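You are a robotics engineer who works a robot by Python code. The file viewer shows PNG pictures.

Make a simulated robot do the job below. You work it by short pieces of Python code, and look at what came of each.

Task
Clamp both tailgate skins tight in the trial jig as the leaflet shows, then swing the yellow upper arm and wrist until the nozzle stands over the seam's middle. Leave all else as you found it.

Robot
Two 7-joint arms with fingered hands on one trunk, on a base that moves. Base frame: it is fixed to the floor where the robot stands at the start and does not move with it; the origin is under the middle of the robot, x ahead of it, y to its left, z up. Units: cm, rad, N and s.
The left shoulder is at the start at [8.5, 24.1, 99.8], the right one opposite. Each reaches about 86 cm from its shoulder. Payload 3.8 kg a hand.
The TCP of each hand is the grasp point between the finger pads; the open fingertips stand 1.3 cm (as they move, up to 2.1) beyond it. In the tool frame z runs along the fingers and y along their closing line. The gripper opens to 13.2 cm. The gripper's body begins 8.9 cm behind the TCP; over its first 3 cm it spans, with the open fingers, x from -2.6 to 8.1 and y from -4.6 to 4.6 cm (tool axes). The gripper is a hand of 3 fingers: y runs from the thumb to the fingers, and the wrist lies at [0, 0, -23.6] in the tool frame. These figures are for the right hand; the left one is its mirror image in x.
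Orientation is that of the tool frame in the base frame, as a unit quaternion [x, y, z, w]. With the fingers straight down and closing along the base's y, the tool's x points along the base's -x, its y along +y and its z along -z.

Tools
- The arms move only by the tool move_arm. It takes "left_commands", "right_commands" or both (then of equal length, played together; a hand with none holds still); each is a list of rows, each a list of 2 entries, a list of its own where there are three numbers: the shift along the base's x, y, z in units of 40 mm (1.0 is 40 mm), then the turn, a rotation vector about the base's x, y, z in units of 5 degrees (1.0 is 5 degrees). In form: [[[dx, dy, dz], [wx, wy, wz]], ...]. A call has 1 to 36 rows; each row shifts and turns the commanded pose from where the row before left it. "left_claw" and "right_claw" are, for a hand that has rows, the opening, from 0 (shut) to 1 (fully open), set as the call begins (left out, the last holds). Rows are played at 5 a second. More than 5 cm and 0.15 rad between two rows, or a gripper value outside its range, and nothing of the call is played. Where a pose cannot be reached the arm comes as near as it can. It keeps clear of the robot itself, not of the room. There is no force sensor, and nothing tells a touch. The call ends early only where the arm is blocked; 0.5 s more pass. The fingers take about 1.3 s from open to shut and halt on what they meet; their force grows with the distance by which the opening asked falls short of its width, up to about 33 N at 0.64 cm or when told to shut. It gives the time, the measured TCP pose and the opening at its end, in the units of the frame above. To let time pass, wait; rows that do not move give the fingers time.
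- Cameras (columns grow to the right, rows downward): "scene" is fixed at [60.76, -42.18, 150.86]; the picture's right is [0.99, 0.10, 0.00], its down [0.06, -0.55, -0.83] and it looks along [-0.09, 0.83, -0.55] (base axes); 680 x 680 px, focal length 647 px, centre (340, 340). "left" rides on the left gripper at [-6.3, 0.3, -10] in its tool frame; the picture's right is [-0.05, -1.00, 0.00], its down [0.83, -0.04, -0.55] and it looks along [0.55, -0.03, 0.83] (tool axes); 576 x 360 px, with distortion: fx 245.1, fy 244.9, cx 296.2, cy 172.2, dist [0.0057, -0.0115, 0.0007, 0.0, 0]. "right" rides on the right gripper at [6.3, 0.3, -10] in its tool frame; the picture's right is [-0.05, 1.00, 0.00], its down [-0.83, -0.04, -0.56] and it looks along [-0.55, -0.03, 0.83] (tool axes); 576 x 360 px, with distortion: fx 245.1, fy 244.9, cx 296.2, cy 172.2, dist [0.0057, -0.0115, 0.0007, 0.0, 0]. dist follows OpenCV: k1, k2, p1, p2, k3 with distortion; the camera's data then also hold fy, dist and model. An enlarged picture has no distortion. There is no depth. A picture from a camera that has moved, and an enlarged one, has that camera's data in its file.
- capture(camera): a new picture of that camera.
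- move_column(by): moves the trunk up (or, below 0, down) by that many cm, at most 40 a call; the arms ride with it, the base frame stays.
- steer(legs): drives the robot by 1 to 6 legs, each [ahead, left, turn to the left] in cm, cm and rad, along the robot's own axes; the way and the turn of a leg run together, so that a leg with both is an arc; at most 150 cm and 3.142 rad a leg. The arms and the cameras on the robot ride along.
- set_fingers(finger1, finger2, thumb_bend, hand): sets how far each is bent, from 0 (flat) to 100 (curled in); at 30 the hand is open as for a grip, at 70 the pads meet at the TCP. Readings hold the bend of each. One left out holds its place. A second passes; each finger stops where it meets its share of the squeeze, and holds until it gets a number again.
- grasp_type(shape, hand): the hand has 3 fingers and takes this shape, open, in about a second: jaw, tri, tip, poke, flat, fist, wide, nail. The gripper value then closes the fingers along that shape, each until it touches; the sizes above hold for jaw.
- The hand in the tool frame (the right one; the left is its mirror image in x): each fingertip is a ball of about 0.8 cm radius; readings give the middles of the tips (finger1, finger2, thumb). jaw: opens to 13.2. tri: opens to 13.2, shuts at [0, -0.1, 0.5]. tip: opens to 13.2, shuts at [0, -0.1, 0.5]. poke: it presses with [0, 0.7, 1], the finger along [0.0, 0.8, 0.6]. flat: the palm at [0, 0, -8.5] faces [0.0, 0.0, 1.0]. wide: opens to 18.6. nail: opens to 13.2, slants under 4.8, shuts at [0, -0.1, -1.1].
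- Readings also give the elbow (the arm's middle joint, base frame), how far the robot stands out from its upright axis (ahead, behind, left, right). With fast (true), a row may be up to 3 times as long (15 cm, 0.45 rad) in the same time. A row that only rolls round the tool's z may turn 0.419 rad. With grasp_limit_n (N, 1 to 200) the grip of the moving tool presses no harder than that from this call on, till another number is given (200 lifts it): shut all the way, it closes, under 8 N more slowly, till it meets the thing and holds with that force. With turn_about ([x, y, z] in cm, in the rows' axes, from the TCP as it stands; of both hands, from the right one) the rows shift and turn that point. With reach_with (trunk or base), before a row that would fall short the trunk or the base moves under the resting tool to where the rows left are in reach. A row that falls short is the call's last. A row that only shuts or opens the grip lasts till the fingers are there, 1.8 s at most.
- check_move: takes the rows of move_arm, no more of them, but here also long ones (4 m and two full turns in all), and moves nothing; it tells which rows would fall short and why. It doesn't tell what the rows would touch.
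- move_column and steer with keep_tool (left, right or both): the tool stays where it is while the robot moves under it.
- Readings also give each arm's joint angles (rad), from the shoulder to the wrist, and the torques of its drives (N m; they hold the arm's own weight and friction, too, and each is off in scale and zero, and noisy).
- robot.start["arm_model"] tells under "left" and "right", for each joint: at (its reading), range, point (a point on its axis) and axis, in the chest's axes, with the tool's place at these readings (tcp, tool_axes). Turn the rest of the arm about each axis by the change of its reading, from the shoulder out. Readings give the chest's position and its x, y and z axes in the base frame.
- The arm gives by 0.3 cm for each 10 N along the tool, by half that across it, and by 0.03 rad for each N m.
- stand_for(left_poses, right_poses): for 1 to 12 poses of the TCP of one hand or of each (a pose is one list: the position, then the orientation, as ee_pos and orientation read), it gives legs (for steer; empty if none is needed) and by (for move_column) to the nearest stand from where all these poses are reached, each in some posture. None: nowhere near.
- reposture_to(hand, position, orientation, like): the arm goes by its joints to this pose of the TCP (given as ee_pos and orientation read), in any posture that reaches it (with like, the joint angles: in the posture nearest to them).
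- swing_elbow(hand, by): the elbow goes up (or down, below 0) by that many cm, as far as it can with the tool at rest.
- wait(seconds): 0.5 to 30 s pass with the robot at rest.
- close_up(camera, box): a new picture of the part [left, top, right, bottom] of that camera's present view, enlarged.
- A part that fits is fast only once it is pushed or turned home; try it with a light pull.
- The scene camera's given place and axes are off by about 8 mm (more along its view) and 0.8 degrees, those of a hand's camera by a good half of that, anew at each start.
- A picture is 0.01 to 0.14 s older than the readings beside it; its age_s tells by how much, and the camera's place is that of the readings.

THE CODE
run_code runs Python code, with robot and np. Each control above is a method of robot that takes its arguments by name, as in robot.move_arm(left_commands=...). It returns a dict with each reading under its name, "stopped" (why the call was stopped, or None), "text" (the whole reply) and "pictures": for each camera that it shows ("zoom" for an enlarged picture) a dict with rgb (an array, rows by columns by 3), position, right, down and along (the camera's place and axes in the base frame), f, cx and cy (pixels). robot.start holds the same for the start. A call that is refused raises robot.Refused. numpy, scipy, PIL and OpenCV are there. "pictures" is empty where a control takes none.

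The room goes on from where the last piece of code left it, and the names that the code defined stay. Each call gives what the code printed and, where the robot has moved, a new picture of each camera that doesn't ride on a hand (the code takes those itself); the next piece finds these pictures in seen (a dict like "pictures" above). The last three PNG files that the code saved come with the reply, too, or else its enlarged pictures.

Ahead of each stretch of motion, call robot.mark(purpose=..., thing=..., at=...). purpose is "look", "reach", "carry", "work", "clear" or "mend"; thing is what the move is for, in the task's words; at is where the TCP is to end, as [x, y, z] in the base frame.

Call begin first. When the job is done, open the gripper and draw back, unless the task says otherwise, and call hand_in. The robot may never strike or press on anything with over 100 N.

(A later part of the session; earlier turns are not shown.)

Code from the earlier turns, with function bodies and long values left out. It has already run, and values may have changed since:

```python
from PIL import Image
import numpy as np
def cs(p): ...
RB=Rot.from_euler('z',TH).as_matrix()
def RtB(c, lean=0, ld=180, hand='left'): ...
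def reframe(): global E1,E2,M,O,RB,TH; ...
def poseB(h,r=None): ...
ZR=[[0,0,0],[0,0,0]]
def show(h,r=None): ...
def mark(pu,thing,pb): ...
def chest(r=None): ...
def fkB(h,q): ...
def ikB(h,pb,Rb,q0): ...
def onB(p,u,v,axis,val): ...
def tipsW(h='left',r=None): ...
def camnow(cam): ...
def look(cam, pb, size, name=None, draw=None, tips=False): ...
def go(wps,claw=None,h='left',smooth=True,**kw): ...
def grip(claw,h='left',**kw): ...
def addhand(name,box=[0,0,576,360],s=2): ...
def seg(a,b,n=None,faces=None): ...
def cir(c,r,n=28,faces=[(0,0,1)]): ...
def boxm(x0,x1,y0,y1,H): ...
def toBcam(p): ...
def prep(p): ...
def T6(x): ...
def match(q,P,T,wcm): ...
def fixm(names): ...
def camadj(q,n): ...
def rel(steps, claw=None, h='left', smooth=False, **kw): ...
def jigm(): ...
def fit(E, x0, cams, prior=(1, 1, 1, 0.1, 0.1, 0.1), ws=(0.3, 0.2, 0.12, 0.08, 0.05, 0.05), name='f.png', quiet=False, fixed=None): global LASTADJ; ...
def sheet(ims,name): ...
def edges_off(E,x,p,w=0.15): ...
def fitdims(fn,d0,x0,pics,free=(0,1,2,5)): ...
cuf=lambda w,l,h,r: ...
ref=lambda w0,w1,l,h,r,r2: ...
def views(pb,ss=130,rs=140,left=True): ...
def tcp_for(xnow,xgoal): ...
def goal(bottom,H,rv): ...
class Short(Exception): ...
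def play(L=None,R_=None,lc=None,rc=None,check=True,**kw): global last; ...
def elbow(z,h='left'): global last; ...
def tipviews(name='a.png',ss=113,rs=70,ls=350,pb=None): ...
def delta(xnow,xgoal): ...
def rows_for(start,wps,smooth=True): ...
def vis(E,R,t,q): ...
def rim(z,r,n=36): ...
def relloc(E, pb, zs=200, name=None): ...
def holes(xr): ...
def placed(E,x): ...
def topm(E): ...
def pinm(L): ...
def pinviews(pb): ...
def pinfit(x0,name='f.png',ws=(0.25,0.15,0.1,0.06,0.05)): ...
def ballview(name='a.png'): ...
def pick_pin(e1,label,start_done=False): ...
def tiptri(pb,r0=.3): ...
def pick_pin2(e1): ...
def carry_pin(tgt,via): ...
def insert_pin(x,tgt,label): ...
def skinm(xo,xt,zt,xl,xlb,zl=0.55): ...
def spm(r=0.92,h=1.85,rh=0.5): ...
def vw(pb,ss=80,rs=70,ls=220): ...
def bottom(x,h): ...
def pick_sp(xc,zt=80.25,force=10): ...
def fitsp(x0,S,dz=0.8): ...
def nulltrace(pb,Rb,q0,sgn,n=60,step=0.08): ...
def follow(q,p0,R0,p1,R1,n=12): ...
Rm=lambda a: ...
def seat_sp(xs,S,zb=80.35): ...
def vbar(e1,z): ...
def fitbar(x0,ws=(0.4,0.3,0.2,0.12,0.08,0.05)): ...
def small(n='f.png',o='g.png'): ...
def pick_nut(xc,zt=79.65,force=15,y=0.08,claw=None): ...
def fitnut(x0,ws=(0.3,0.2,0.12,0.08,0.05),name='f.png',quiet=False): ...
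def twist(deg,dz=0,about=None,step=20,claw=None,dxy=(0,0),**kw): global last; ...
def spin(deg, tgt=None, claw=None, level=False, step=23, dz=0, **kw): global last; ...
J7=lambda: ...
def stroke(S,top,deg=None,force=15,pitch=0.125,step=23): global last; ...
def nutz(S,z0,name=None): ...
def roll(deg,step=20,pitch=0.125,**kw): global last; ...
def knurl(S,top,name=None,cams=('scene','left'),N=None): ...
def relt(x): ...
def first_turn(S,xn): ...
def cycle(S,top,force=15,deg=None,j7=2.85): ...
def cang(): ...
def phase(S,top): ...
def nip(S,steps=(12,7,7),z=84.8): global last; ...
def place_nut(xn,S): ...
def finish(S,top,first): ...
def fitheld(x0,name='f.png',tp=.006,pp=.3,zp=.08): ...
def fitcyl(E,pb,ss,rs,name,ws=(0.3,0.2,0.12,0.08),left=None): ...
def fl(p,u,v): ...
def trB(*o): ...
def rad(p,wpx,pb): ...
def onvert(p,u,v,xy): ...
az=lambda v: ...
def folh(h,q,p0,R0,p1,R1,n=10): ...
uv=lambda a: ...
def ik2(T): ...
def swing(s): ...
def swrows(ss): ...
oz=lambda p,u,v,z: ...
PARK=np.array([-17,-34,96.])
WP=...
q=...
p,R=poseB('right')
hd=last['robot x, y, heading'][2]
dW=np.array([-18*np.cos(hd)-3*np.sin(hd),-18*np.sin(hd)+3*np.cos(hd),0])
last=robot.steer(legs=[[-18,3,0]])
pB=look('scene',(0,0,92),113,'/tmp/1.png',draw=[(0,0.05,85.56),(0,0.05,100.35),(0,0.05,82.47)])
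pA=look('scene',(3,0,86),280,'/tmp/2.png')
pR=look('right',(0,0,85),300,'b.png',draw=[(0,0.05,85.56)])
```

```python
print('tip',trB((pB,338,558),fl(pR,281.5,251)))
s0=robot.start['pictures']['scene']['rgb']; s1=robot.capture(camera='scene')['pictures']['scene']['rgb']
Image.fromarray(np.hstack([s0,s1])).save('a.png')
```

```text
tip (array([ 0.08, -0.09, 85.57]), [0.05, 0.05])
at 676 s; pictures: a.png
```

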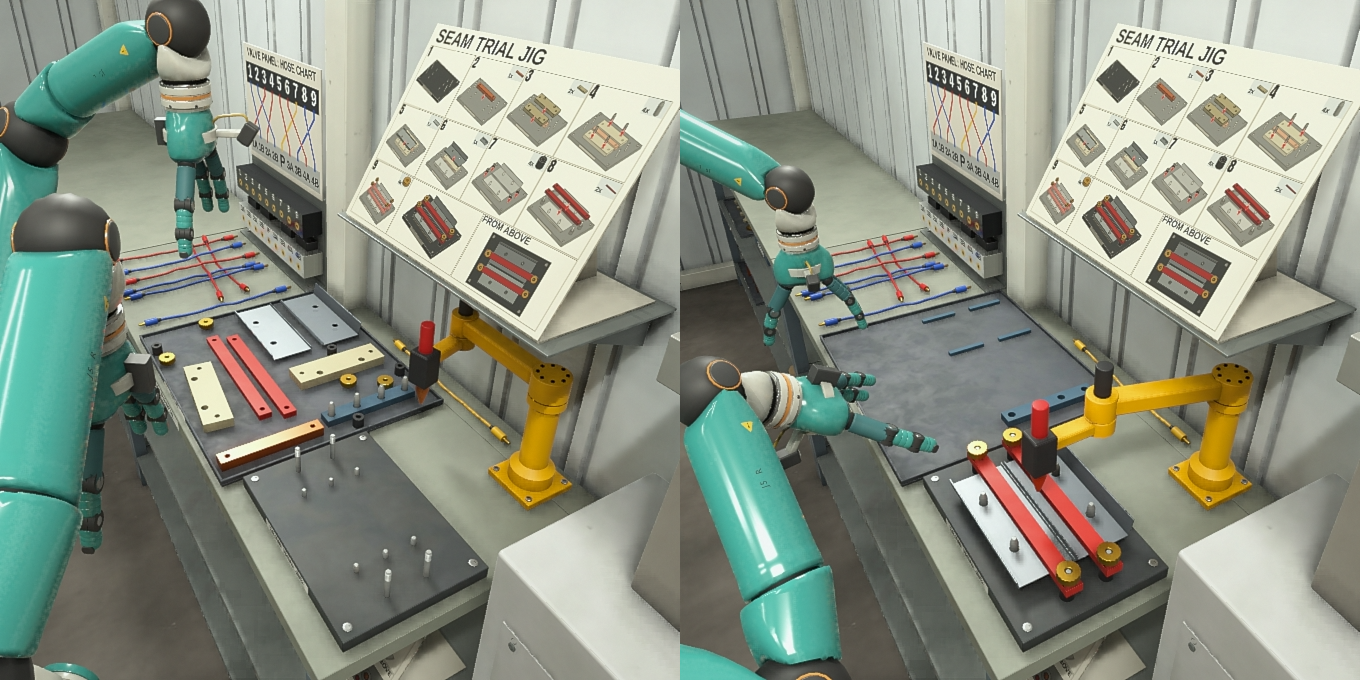

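Request:
hand_in()

```text
Handed in.
```

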